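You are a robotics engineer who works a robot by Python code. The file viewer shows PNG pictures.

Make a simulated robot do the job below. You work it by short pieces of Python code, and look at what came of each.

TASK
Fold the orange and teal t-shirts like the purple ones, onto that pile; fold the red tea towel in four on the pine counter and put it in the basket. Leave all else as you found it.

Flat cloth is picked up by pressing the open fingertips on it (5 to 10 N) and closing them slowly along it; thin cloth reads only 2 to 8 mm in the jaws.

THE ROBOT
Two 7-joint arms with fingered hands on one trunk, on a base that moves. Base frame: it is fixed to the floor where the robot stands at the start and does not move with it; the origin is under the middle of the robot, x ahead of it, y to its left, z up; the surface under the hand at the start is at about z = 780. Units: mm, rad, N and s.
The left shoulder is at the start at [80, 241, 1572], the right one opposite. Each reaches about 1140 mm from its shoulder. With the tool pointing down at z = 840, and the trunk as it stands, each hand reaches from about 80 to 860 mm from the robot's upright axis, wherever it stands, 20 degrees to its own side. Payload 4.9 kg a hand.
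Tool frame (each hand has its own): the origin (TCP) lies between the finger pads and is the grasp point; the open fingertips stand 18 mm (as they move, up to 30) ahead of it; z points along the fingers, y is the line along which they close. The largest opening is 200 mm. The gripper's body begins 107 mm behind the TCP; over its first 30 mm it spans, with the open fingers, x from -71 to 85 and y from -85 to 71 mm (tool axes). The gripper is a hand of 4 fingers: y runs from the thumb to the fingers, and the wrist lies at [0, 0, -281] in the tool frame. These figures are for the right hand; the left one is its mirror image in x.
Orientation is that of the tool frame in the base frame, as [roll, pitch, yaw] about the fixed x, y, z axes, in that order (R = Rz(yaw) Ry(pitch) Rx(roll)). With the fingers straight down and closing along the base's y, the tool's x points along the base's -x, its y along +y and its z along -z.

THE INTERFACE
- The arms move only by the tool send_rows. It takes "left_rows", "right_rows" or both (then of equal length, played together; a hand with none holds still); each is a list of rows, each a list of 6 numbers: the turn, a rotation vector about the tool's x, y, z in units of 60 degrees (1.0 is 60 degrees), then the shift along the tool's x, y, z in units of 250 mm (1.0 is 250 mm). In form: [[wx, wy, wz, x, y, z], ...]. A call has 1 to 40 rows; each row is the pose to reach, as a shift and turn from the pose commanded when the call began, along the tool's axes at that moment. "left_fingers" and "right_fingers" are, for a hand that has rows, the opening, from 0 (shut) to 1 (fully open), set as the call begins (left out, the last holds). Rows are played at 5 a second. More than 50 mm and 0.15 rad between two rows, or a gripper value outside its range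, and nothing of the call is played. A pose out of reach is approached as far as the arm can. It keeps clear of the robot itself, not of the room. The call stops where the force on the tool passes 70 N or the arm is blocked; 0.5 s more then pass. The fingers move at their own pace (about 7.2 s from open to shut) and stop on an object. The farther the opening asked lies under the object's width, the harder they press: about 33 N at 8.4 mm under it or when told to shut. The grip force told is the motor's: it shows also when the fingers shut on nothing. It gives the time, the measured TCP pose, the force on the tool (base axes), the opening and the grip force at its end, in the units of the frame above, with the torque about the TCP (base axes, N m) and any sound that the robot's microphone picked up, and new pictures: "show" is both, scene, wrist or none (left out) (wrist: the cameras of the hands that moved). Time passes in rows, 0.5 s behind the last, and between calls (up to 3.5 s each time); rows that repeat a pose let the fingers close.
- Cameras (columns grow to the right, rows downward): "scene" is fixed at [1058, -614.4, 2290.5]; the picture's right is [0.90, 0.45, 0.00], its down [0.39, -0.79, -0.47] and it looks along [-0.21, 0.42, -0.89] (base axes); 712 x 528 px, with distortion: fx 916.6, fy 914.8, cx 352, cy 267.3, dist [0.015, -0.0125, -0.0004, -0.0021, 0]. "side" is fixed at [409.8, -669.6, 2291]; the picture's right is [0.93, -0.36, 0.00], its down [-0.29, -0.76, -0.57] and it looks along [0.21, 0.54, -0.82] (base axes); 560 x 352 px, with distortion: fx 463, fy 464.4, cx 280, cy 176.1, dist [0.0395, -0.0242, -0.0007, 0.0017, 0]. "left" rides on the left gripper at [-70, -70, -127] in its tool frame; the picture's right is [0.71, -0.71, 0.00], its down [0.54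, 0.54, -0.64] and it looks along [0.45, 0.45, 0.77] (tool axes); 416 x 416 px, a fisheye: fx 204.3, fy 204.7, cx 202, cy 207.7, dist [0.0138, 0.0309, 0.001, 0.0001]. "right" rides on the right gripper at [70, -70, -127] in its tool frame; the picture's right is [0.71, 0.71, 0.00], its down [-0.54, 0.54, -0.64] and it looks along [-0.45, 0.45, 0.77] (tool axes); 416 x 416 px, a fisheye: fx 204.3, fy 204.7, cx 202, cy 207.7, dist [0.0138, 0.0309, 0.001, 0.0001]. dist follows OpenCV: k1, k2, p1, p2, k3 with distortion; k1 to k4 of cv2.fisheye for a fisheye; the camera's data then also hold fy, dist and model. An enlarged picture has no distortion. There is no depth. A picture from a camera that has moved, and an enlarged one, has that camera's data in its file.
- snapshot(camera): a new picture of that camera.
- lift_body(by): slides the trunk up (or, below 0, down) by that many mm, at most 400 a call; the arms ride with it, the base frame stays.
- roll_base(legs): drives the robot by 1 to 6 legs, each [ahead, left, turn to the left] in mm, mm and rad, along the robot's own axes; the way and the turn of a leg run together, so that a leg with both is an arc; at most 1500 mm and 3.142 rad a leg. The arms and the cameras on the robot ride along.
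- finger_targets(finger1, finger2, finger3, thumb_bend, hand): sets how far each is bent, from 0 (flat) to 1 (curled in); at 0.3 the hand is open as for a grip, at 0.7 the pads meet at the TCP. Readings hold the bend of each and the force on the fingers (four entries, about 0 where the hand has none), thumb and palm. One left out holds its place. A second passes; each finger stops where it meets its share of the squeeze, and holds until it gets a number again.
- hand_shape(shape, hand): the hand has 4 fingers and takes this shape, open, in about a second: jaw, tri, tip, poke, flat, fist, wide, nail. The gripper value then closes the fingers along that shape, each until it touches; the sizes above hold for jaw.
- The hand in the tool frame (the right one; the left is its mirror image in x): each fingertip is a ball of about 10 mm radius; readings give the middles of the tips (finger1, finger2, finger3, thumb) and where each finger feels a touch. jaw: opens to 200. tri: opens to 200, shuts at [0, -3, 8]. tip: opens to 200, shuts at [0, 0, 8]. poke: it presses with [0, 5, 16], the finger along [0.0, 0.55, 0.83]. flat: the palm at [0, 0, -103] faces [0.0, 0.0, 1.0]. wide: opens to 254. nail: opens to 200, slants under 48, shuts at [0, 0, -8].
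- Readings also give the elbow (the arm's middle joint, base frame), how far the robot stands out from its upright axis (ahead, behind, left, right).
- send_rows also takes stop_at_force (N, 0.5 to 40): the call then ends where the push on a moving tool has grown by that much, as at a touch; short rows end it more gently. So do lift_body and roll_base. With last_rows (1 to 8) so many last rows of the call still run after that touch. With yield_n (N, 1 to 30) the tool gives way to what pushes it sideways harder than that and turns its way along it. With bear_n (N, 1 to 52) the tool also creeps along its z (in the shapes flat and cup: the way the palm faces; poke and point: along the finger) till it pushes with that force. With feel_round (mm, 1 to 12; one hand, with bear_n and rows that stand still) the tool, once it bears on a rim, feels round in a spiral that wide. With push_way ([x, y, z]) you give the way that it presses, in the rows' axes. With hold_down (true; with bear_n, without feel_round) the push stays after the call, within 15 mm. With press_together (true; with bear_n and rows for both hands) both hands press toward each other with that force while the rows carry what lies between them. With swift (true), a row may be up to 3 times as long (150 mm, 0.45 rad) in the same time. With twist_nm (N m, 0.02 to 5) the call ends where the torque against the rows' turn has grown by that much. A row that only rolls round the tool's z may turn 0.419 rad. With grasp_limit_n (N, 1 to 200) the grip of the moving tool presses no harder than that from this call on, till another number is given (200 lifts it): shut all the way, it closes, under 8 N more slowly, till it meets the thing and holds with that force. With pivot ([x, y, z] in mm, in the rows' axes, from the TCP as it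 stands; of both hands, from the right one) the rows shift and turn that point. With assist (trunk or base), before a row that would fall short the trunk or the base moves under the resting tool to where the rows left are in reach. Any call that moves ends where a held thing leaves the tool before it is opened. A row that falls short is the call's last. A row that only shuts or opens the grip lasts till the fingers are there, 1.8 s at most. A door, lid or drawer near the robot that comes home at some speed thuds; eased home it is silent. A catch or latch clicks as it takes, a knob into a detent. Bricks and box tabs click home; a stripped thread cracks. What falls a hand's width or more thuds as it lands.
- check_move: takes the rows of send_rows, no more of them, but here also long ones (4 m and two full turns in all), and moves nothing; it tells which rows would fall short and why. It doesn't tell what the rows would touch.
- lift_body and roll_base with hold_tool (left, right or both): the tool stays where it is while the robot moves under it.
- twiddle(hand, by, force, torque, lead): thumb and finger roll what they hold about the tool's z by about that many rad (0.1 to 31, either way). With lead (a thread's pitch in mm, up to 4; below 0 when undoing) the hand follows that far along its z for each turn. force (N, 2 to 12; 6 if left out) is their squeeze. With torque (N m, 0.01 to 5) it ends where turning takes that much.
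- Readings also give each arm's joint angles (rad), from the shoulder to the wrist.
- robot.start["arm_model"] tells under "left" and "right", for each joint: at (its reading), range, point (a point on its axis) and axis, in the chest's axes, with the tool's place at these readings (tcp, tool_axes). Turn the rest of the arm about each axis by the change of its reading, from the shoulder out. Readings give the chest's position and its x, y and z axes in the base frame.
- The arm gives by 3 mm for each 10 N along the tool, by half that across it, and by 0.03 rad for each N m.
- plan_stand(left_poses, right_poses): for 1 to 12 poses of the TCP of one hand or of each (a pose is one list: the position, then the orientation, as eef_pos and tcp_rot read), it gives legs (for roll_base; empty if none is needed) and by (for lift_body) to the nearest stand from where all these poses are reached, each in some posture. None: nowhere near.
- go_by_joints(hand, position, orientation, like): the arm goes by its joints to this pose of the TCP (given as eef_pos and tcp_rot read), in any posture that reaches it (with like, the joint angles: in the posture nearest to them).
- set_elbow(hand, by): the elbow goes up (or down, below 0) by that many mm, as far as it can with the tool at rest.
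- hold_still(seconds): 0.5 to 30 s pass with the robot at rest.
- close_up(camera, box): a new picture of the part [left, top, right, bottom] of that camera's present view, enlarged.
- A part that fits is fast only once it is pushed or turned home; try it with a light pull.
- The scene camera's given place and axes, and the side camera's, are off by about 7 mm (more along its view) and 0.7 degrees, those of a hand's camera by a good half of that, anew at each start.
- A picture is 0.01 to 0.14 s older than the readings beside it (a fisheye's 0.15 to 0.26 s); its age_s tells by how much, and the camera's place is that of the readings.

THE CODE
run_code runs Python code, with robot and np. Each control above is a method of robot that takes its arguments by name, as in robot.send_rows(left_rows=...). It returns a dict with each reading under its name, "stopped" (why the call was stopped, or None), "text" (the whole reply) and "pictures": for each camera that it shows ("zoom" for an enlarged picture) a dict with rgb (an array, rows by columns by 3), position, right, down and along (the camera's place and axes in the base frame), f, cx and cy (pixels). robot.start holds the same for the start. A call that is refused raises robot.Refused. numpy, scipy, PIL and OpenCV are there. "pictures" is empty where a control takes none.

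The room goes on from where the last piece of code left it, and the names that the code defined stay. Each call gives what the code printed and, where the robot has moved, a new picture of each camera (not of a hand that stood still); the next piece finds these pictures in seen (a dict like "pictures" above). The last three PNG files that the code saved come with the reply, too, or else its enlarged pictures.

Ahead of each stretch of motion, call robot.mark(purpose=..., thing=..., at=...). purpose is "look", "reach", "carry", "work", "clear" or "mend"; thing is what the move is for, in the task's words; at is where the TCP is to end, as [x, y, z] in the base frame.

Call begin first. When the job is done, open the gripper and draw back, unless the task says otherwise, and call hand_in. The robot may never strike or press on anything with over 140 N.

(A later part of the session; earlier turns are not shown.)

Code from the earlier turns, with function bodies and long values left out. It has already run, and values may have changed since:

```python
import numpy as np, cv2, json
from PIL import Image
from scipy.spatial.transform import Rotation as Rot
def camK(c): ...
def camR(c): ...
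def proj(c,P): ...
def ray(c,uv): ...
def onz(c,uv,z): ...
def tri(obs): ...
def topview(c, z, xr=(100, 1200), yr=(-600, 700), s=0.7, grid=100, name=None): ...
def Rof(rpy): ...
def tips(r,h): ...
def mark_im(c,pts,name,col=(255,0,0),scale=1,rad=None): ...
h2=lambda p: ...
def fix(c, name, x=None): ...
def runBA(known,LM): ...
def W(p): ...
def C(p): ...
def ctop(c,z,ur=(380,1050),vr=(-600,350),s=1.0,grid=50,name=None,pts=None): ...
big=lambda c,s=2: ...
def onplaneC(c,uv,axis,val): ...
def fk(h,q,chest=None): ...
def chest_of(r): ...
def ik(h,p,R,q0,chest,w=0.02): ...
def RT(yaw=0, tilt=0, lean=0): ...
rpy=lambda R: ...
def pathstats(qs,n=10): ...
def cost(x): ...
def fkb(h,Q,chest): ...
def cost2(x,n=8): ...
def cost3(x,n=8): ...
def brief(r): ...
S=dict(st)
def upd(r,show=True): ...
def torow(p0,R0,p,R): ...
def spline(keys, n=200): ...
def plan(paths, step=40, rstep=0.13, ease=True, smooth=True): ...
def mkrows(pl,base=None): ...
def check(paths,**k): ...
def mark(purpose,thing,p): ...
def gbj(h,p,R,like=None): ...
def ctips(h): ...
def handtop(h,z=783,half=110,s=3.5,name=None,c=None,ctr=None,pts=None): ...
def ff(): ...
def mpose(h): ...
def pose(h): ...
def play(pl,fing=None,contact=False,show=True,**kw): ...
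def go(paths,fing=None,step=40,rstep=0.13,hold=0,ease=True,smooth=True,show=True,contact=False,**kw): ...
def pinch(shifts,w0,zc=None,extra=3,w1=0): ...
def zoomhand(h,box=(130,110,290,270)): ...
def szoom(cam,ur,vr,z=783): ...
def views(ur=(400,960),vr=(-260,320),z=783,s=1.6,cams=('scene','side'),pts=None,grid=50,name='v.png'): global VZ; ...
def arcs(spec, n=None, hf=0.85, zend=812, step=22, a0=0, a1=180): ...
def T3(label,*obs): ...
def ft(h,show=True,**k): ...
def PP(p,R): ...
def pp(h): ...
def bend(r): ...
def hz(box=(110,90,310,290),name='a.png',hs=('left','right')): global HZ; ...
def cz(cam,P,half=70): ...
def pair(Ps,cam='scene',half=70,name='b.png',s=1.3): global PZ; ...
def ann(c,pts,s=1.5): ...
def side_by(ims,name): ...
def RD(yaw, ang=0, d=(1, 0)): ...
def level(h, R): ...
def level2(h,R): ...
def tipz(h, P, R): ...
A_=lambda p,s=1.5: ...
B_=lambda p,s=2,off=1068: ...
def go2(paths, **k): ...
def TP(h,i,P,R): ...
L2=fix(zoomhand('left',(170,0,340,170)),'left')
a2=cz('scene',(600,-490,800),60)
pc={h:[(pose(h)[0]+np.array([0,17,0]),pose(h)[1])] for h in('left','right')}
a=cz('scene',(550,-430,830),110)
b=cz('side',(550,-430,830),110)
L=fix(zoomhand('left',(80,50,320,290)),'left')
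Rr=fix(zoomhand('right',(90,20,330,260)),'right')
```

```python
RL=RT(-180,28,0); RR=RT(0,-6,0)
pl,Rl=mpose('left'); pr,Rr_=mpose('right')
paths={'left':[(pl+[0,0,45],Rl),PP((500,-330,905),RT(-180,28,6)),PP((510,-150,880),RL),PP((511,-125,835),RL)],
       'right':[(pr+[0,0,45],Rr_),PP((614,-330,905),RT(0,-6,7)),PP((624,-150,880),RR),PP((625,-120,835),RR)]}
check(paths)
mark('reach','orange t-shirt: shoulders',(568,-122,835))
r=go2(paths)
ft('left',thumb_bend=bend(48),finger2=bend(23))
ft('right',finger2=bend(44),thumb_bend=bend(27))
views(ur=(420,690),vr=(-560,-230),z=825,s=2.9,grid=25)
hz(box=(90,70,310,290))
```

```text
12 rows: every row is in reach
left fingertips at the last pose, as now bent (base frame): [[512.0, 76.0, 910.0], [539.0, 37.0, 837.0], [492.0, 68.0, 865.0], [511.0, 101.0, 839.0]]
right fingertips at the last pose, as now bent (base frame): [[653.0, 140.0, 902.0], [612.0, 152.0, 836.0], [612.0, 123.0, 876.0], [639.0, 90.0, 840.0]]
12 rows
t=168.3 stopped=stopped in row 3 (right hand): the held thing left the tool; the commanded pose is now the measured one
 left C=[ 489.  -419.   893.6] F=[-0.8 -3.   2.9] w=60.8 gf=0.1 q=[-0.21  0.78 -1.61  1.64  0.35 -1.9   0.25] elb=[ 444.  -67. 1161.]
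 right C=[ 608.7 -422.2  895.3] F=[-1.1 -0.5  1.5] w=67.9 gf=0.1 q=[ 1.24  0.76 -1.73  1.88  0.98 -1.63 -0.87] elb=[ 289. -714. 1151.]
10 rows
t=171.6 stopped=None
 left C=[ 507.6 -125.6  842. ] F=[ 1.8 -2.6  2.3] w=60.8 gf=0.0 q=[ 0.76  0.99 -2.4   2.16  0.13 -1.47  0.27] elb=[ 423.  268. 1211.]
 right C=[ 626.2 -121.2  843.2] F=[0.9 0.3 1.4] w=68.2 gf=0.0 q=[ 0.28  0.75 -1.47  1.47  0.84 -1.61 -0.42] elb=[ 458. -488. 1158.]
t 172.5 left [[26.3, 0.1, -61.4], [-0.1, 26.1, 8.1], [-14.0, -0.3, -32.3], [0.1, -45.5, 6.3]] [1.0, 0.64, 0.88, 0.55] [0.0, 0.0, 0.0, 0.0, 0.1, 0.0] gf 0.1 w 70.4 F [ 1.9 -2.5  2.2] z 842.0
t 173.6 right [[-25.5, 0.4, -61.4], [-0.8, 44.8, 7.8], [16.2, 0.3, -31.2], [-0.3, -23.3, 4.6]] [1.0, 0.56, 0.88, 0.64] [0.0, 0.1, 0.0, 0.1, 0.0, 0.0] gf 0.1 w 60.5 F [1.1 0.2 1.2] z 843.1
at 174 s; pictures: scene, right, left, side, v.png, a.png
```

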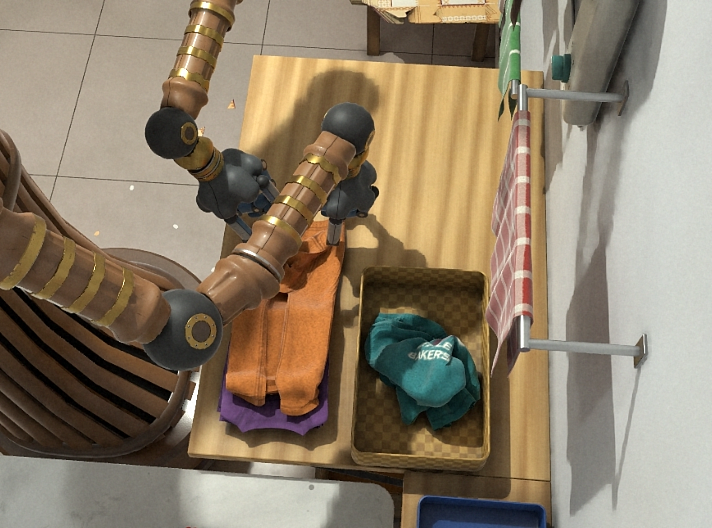

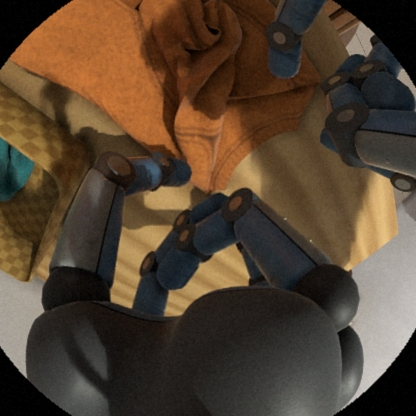

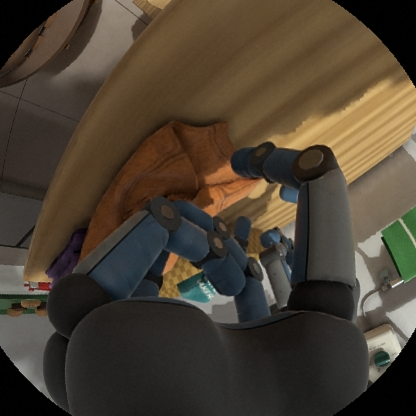

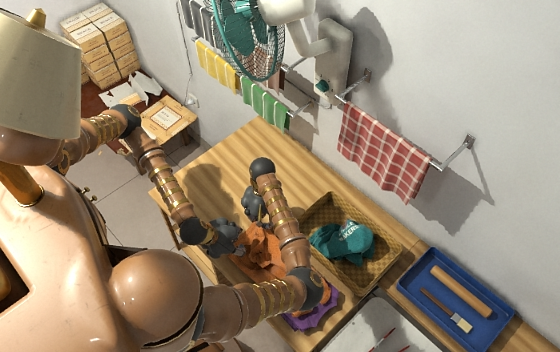

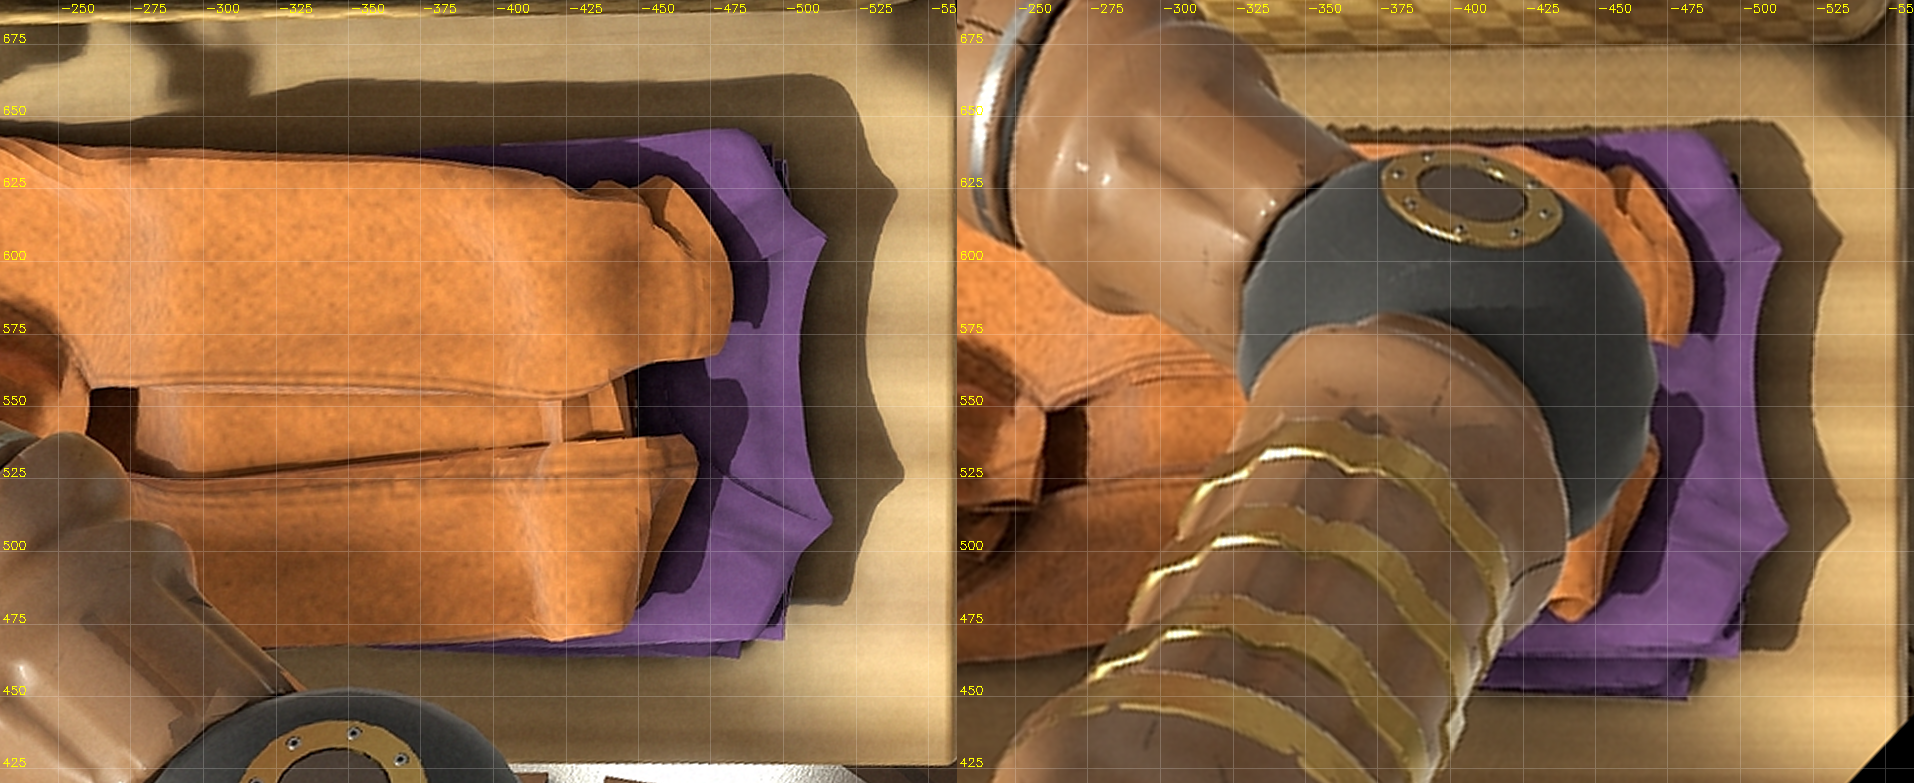

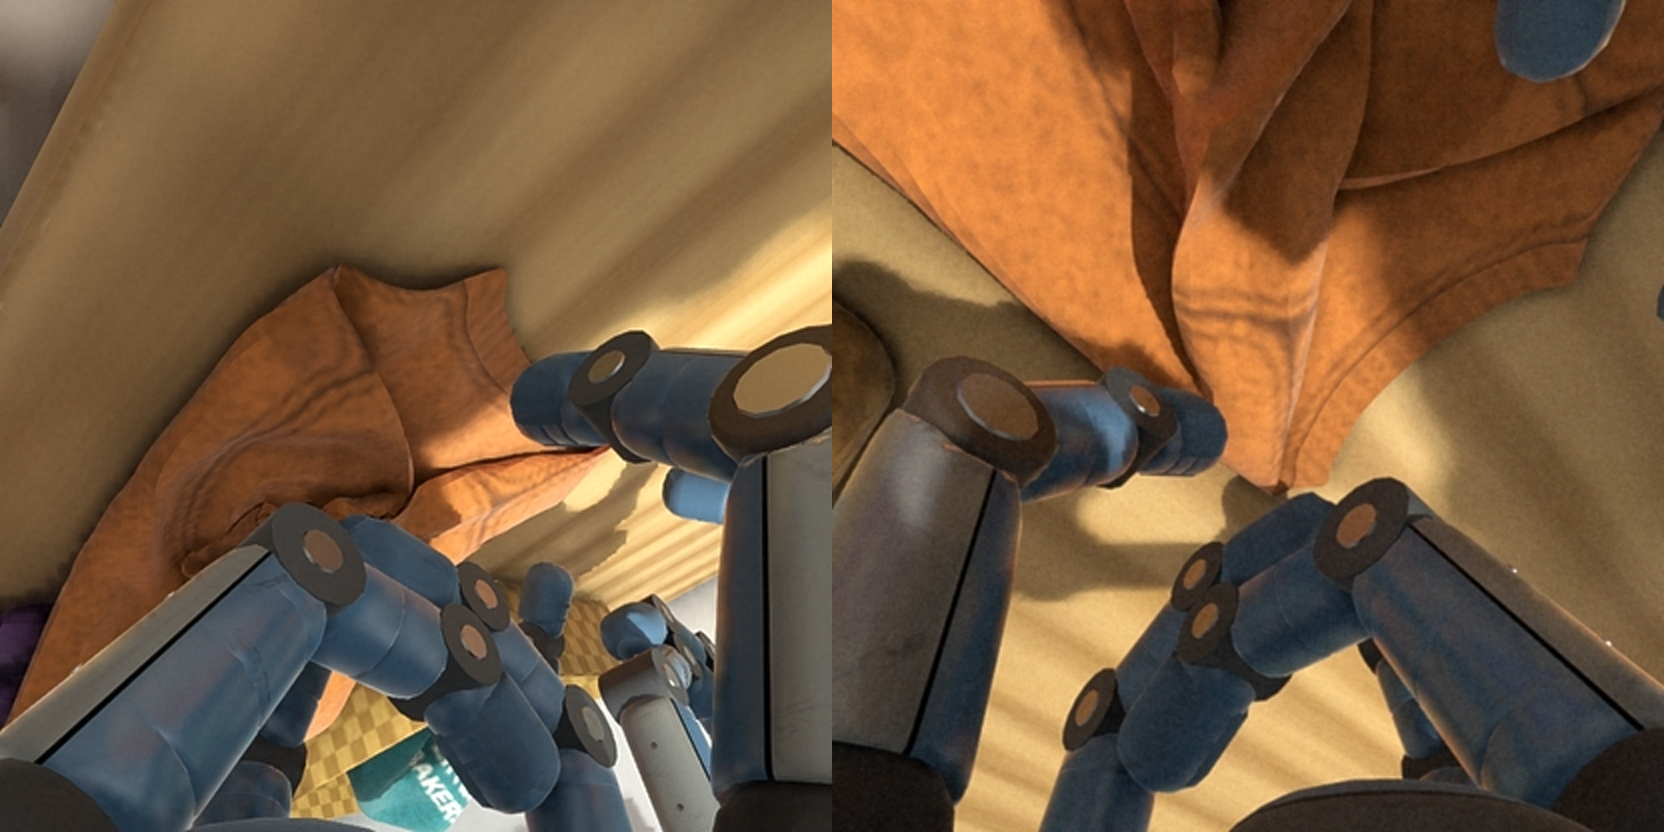

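```python
def two(h,i_out,Pout,R,dz=0.0):
    # pose with tip i_out at Pout and the other pinch tip dz higher
    f=np.array(S[h+'_fingertips'],float); j=4-i_out
    best=min(np.linspace(-.3,.3,601),key=lambda a:abs((R@Rot.from_rotvec([a,0,0]).as_matrix()@(f[j]-f[i_out]))[2]-dz))
    R2=R@Rot.from_rotvec([best,0,0]).as_matrix()
    return (np.array(Pout,float)-R2@f[i_out],R2)
gl=two('left',3,(509,-85,789),RT(-180,28),1.5); gr=two('right',1,(627,-79,789),RT(0,-6),1.5)
mark('reach','orange t-shirt: shoulders',(568,-125,797))
r=go({'left':[(gl[0]+[0,0,18],gl[1]),gl],'right':[(gr[0]+[0,0,18],gr[1]),gr]},step=14,contact=True)
print(np.round(ctips('left')[[3,1]],1),np.round(ctips('right')[[1,3]],1))
hz(box=(130,110,290,270))
```

```text
4 rows
t=174.8 stopped=None
 left C=[ 503.9 -130.2  799. ] F=[ 0.6 -1.3 10.6] w=70.1 gf=1.7 q=[ 0.78  0.96 -2.46  2.07  0.06 -1.34  0.3 ] elb=[ 412.  267. 1200.]
 right C=[ 626.8 -123.8  799.2] F=[-1.4  0.  11.4] w=59.2 gf=0.1 q=[ 0.28  0.71 -1.47  1.38  0.82 -1.51 -0.48] elb=[ 444. -484. 1145.]
[[ 507.5  -84.7  793.1]
 [ 508.1 -154.3  795.2]] [[ 627.   -78.8  792.5]
 [ 625.8 -145.7  794.8]]
at 175 s; pictures: scene, right, left, side, a.png
```

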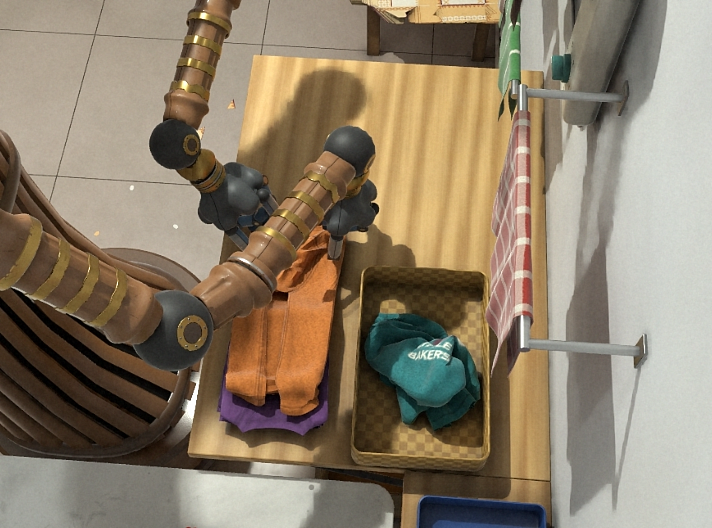

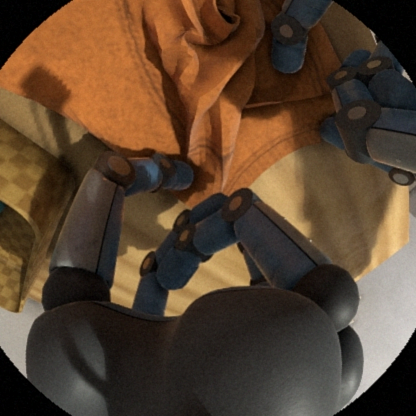

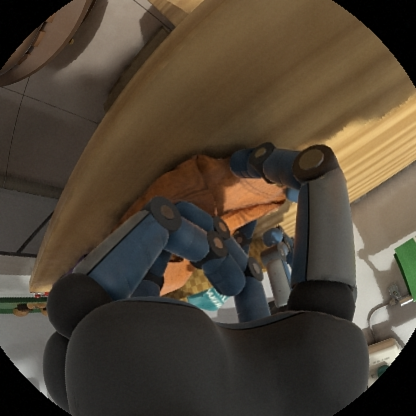

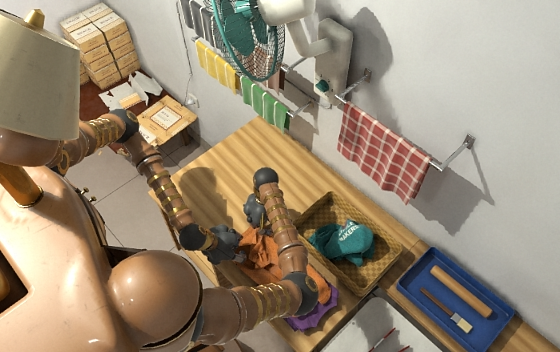

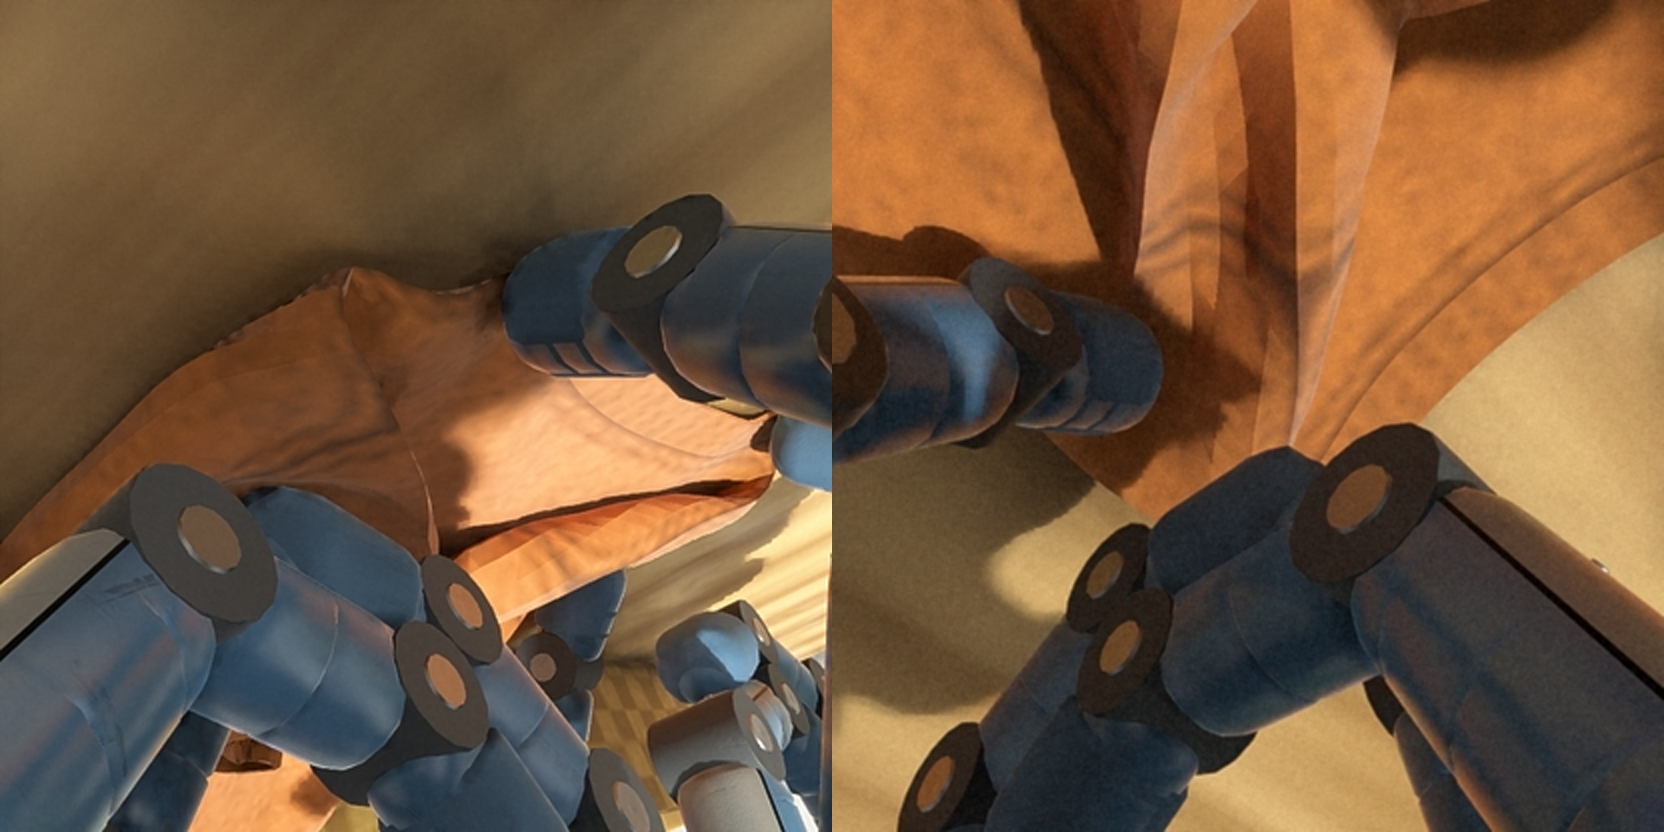

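```python
mark('work','orange t-shirt: pinch the shoulders',(568,-125,797))
ft('left',finger2=0.76,thumb_bend=0.72)
ft('right',finger2=0.76,thumb_bend=0.72)
r=upd(robot.hold_still(seconds=0.5),False)
def sep(h): f=np.array(S[h+'_fingertips']); return round(float(np.linalg.norm(f[1]-f[3])),1)
print(sep('left'),sep('right'),S['left_fingertips'],S['right_fingertips'])
hz(box=(130,110,290,270))
```

```text
t 176.4 left [[26.3, 0.1, -61.4], [-0.2, 0.9, 0.0], [-14.0, -0.3, -32.3], [0.2, -15.1, 10.6]] [1.0, 0.75, 0.88, 0.7] [0.0, 0.0, 0.1, 0.1, 18.2, 0.0] gf 8.7 w 64.2 F [-1.3  6.5 20. ] z 802.4
t 177.7 right [[-25.5, 0.4, -61.4], [0.4, 18.6, 7.2], [16.2, 0.3, -31.2], [0.6, -4.4, 4.3]] [1.0, 0.67, 0.88, 0.72] [0.0, 0.0, 0.0, 0.1, 0.1, 0.1] gf 0.0 w 54.9 F [-1.1 -0.2  9.8] z 798.8
17.9 21.0 [[26.3, 0.1, -61.4], [0.2, -0.1, -1.0], [-14.0, -0.3, -32.3], [0.0, -13.8, 10.5]] [[-25.5, 0.4, -61.4], [2.1, 15.0, 7.2], [16.2, 0.3, -31.2], [0.0, -5.7, 4.7]]
at 178 s; pictures: scene, right, left, side, a.png
```

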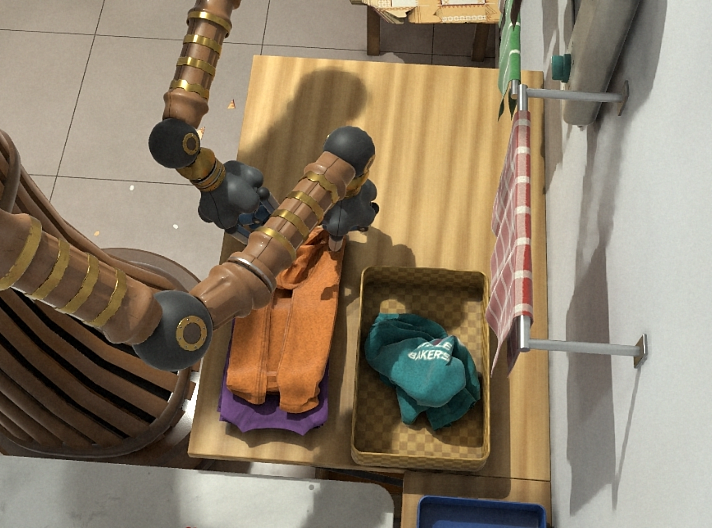

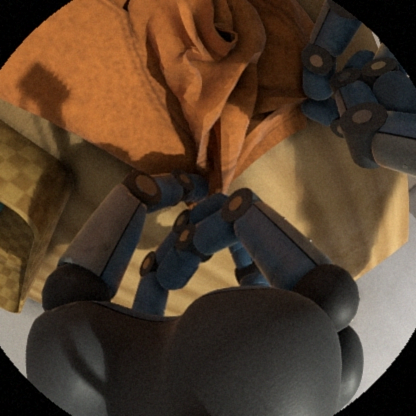

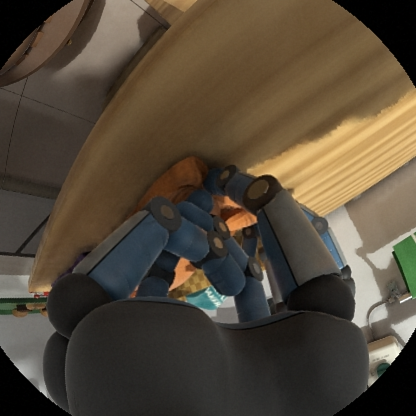

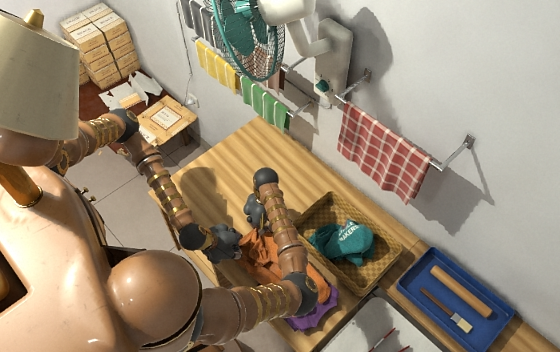

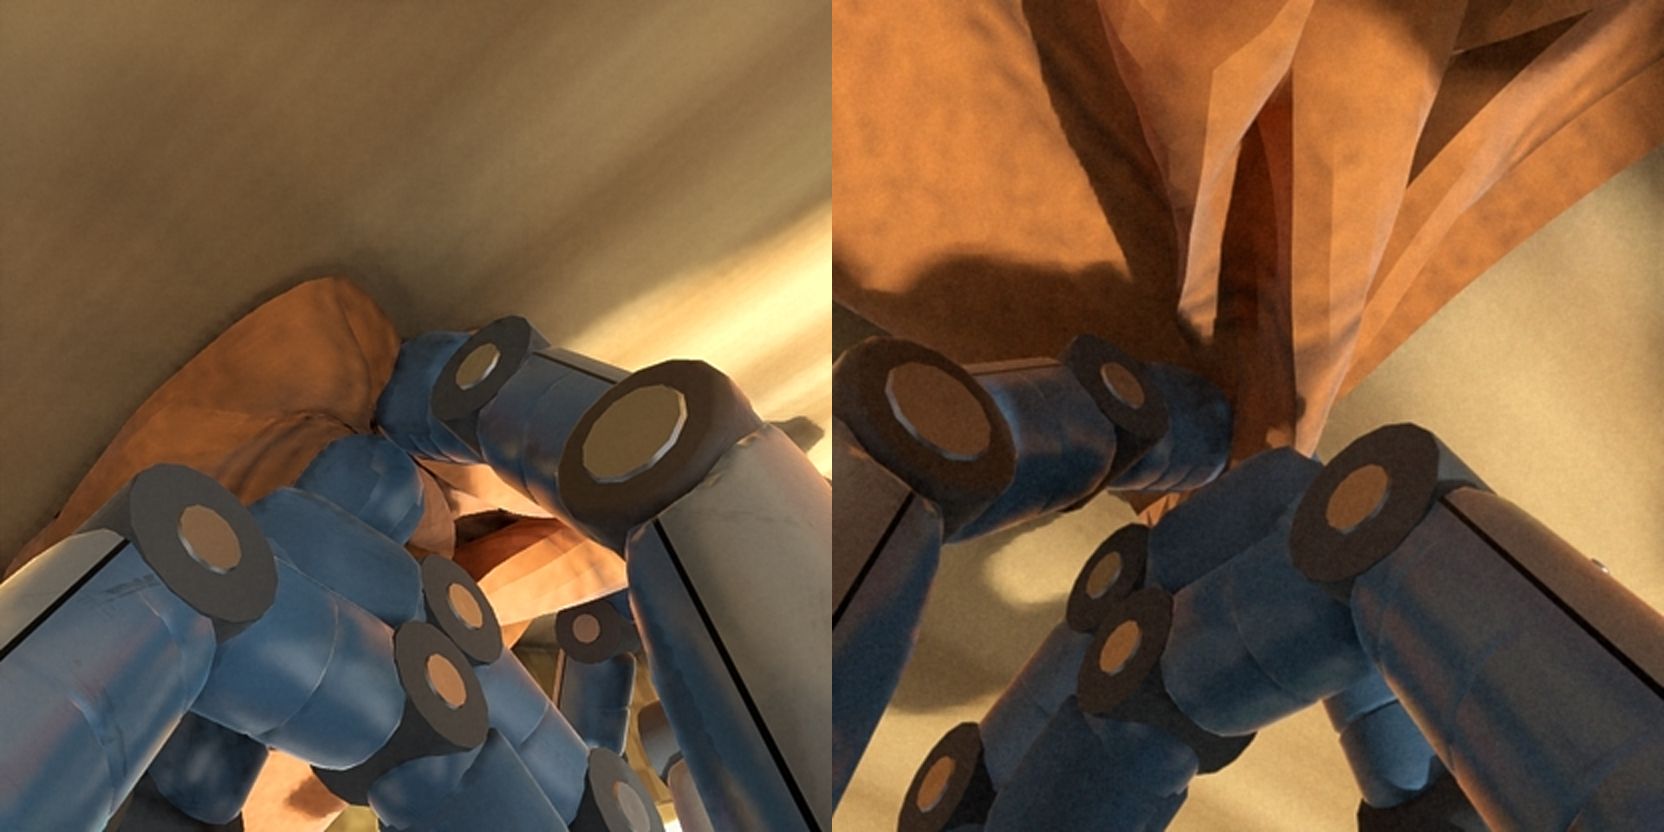

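```python
mark('work','orange t-shirt: fold in half onto the pile',(560,-470,850))
paths={h:[(mpose(h)[0]+[0,-3,35],mpose(h)[1])] for h in('left','right')}
r=go(paths,step=14)
print(sep('left'),sep('right'),S['left_fingertips'],S['right_fingertips'],S['left_finger forces'],S['right_finger forces'])
hz(box=(130,90,330,290))
```

```text
3 rows
t=179.6 stopped=None
 left C=[ 505.3 -130.7  837.5] F=[ 0.2 -2.1  0.6] w=65.1 gf=0.0 q=[ 0.78  1.   -2.43  2.16  0.09 -1.42  0.28] elb=[ 418.  274. 1212.]
 right C=[ 627.2 -125.3  834.1] F=[-0.6  0.8  1.1] w=57.4 gf=0.1 q=[ 0.31  0.73 -1.47  1.47  0.84 -1.57 -0.44] elb=[ 450. -496. 1151.]
20.3 19.4 [[26.3, 0.1, -61.4], [0.2, -0.1, -1.0], [-14.0, -0.3, -32.3], [0.4, -16.2, 11.3]] [[-25.5, 0.4, -61.4], [1.1, 11.6, 6.2], [16.2, 0.3, -31.2], [0.8, -7.8, 6.5]] [0.1, 0.0, 0.1, 0.0, 0.1, 0.0] [0.0, 0.1, 0.0, 0.0, 0.0, 0.0]
at 180 s; pictures: scene, right, left, side, a.png
```

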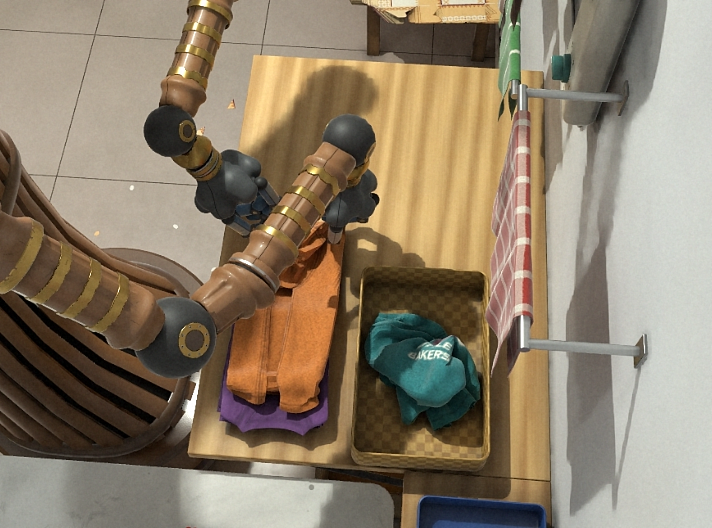

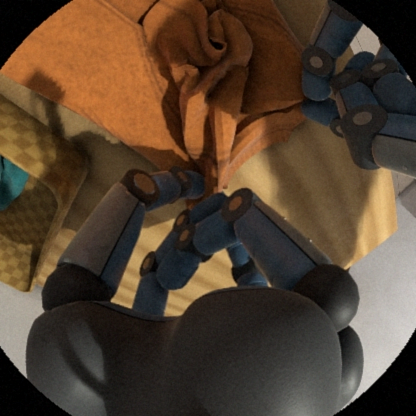

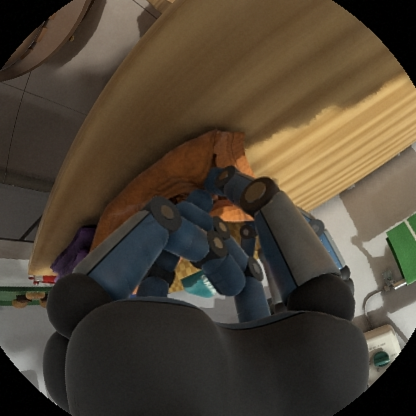

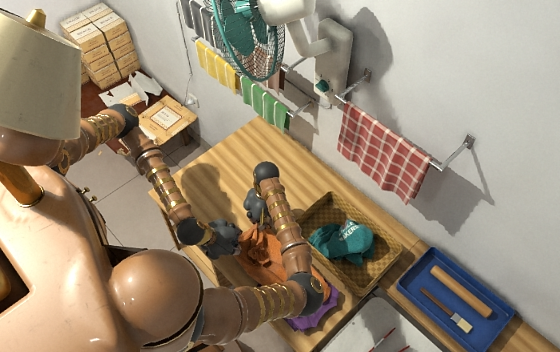

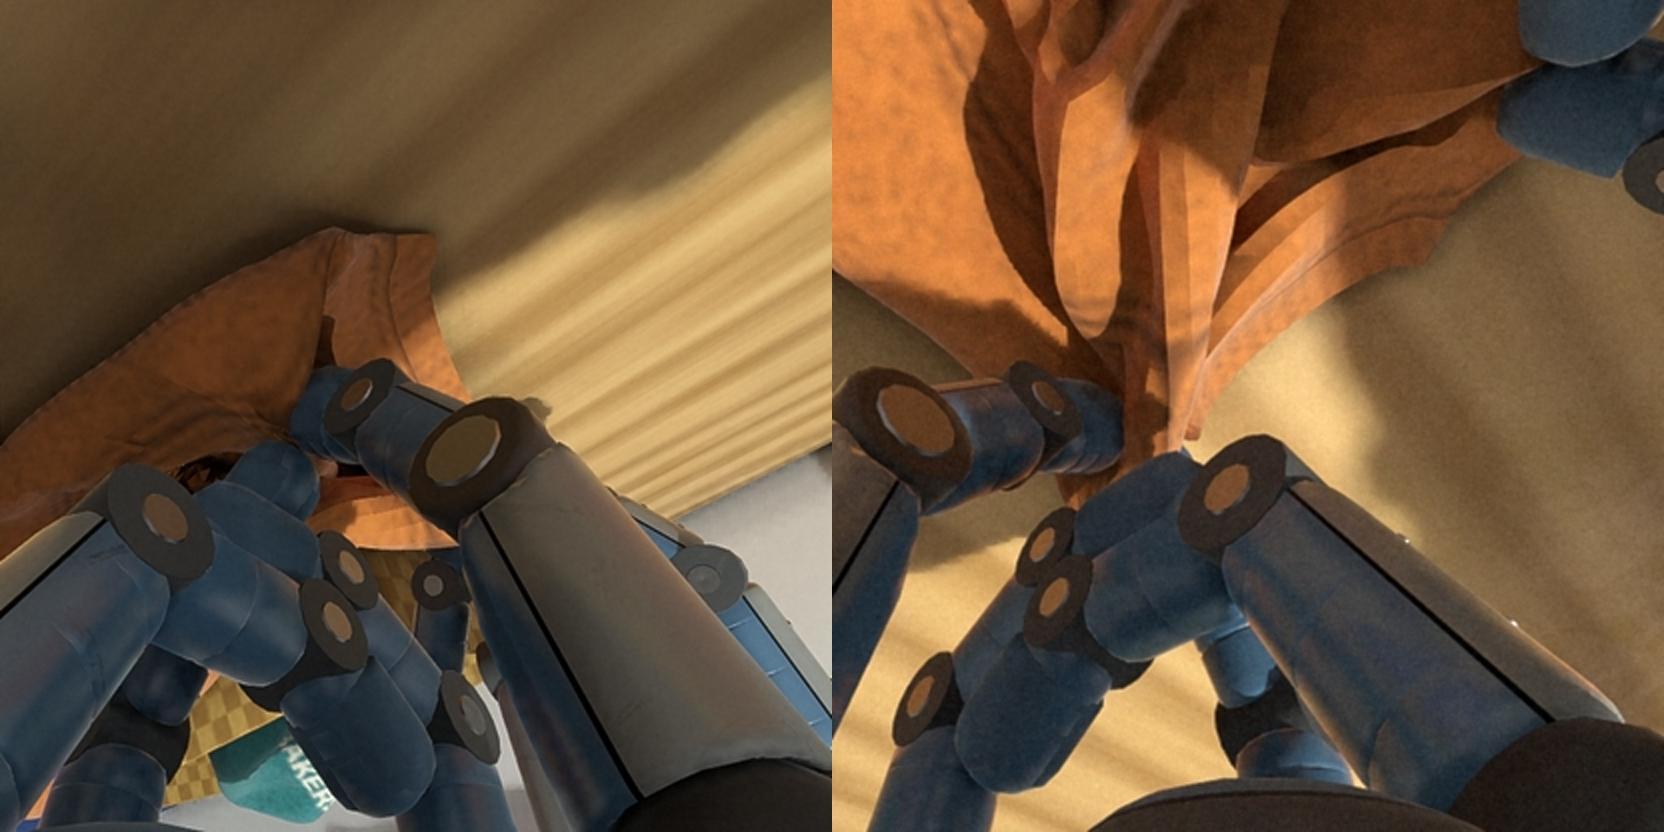

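```python
a=cz('scene',(565,-130,810),100); b=cz('side',(565,-130,810),100)
Image.fromarray(np.hstack([cv2.resize(a['rgb'],(950,704)),cv2.resize(b['rgb'],(1040,704))])).save('b.png')
L=fix(zoomhand('left',(160,110,280,230)),'left'); Rr=fix(zoomhand('right',(200,50,360,210)),'right')
Image.fromarray(np.hstack([big(L),big(Rr)])).save('a.png')
print(np.round(ctips('left')[[3,1]],1),np.round(ctips('right')[[1,3]],1))
```

```text
[[ 511.3 -115.1  827.1]
 [ 505.  -130.6  838.5]] [[ 625.5 -113.4  828.5]
 [ 625.6 -132.8  827.4]]
at 181 s; pictures: b.png, a.png
```

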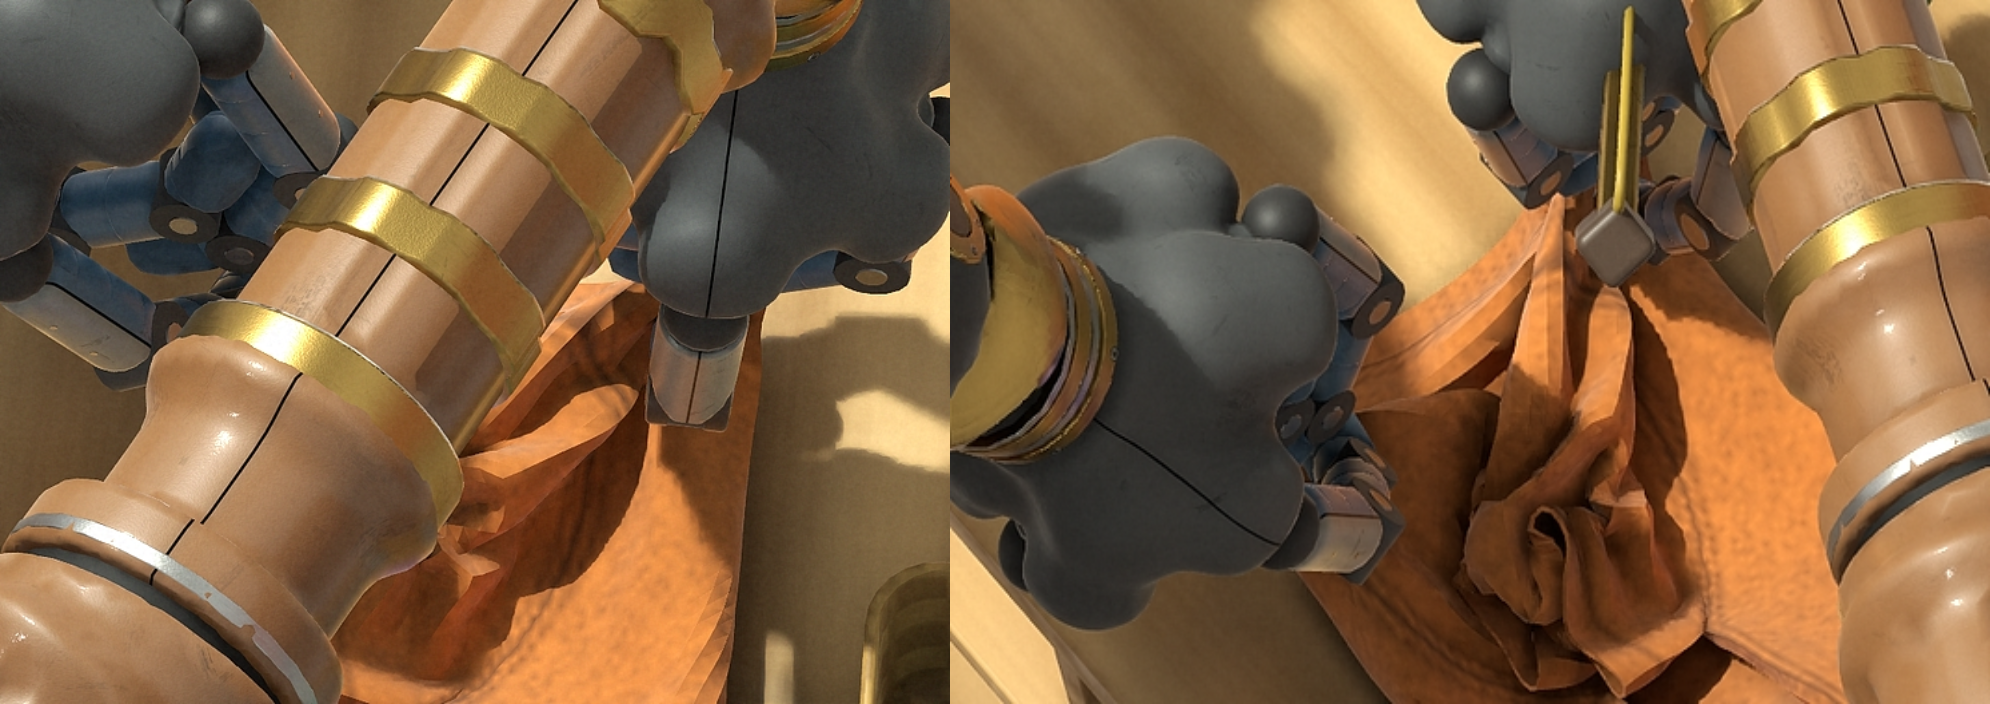

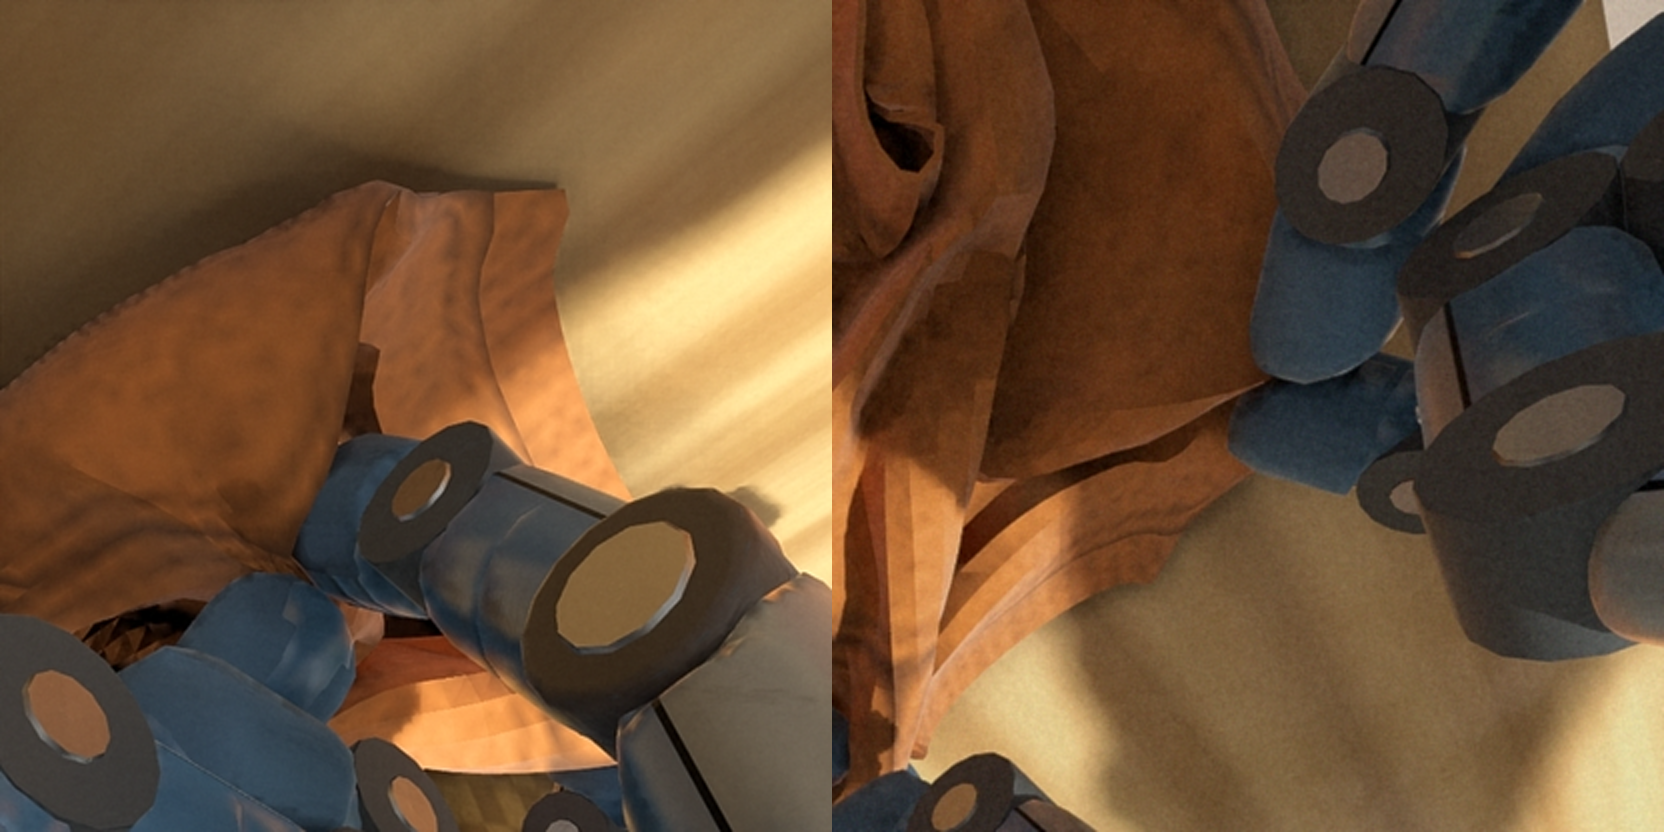

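```python
mark('mend','orange t-shirt: pinch the near shoulder anew',(507,-128,799))
ft('left',thumb_bend=bend(46),finger2=bend(24))
print(np.round(ctips('left')[[3,1]],1))
hz(box=(130,90,330,290))
A=handtop('left',z=786,half=80,s=5,ctr=(530,-120))
B=handtop('right',z=786,half=80,s=5,ctr=(530,-120),pts=ctips('left')[[3,1]])
Image.fromarray(np.hstack([A,B])).save('b.png')
```

```text
t 182.3 left [[26.3, 0.1, -61.4], [0.2, 25.1, 8.2], [-14.0, -0.3, -32.3], [0.0, -57.9, 12.7]] [1.0, 0.64, 0.88, 0.35] [0.1, 0.0, 0.0, 0.0, 0.0, 0.0] gf 0.0 w 83.7 F [ 0.3 -1.6  0.7] z 837.7
[[ 512.5  -73.9  824.1]
 [ 508.7 -156.6  831.7]]
at 183 s; pictures: scene, left, side, a.png, b.png
```

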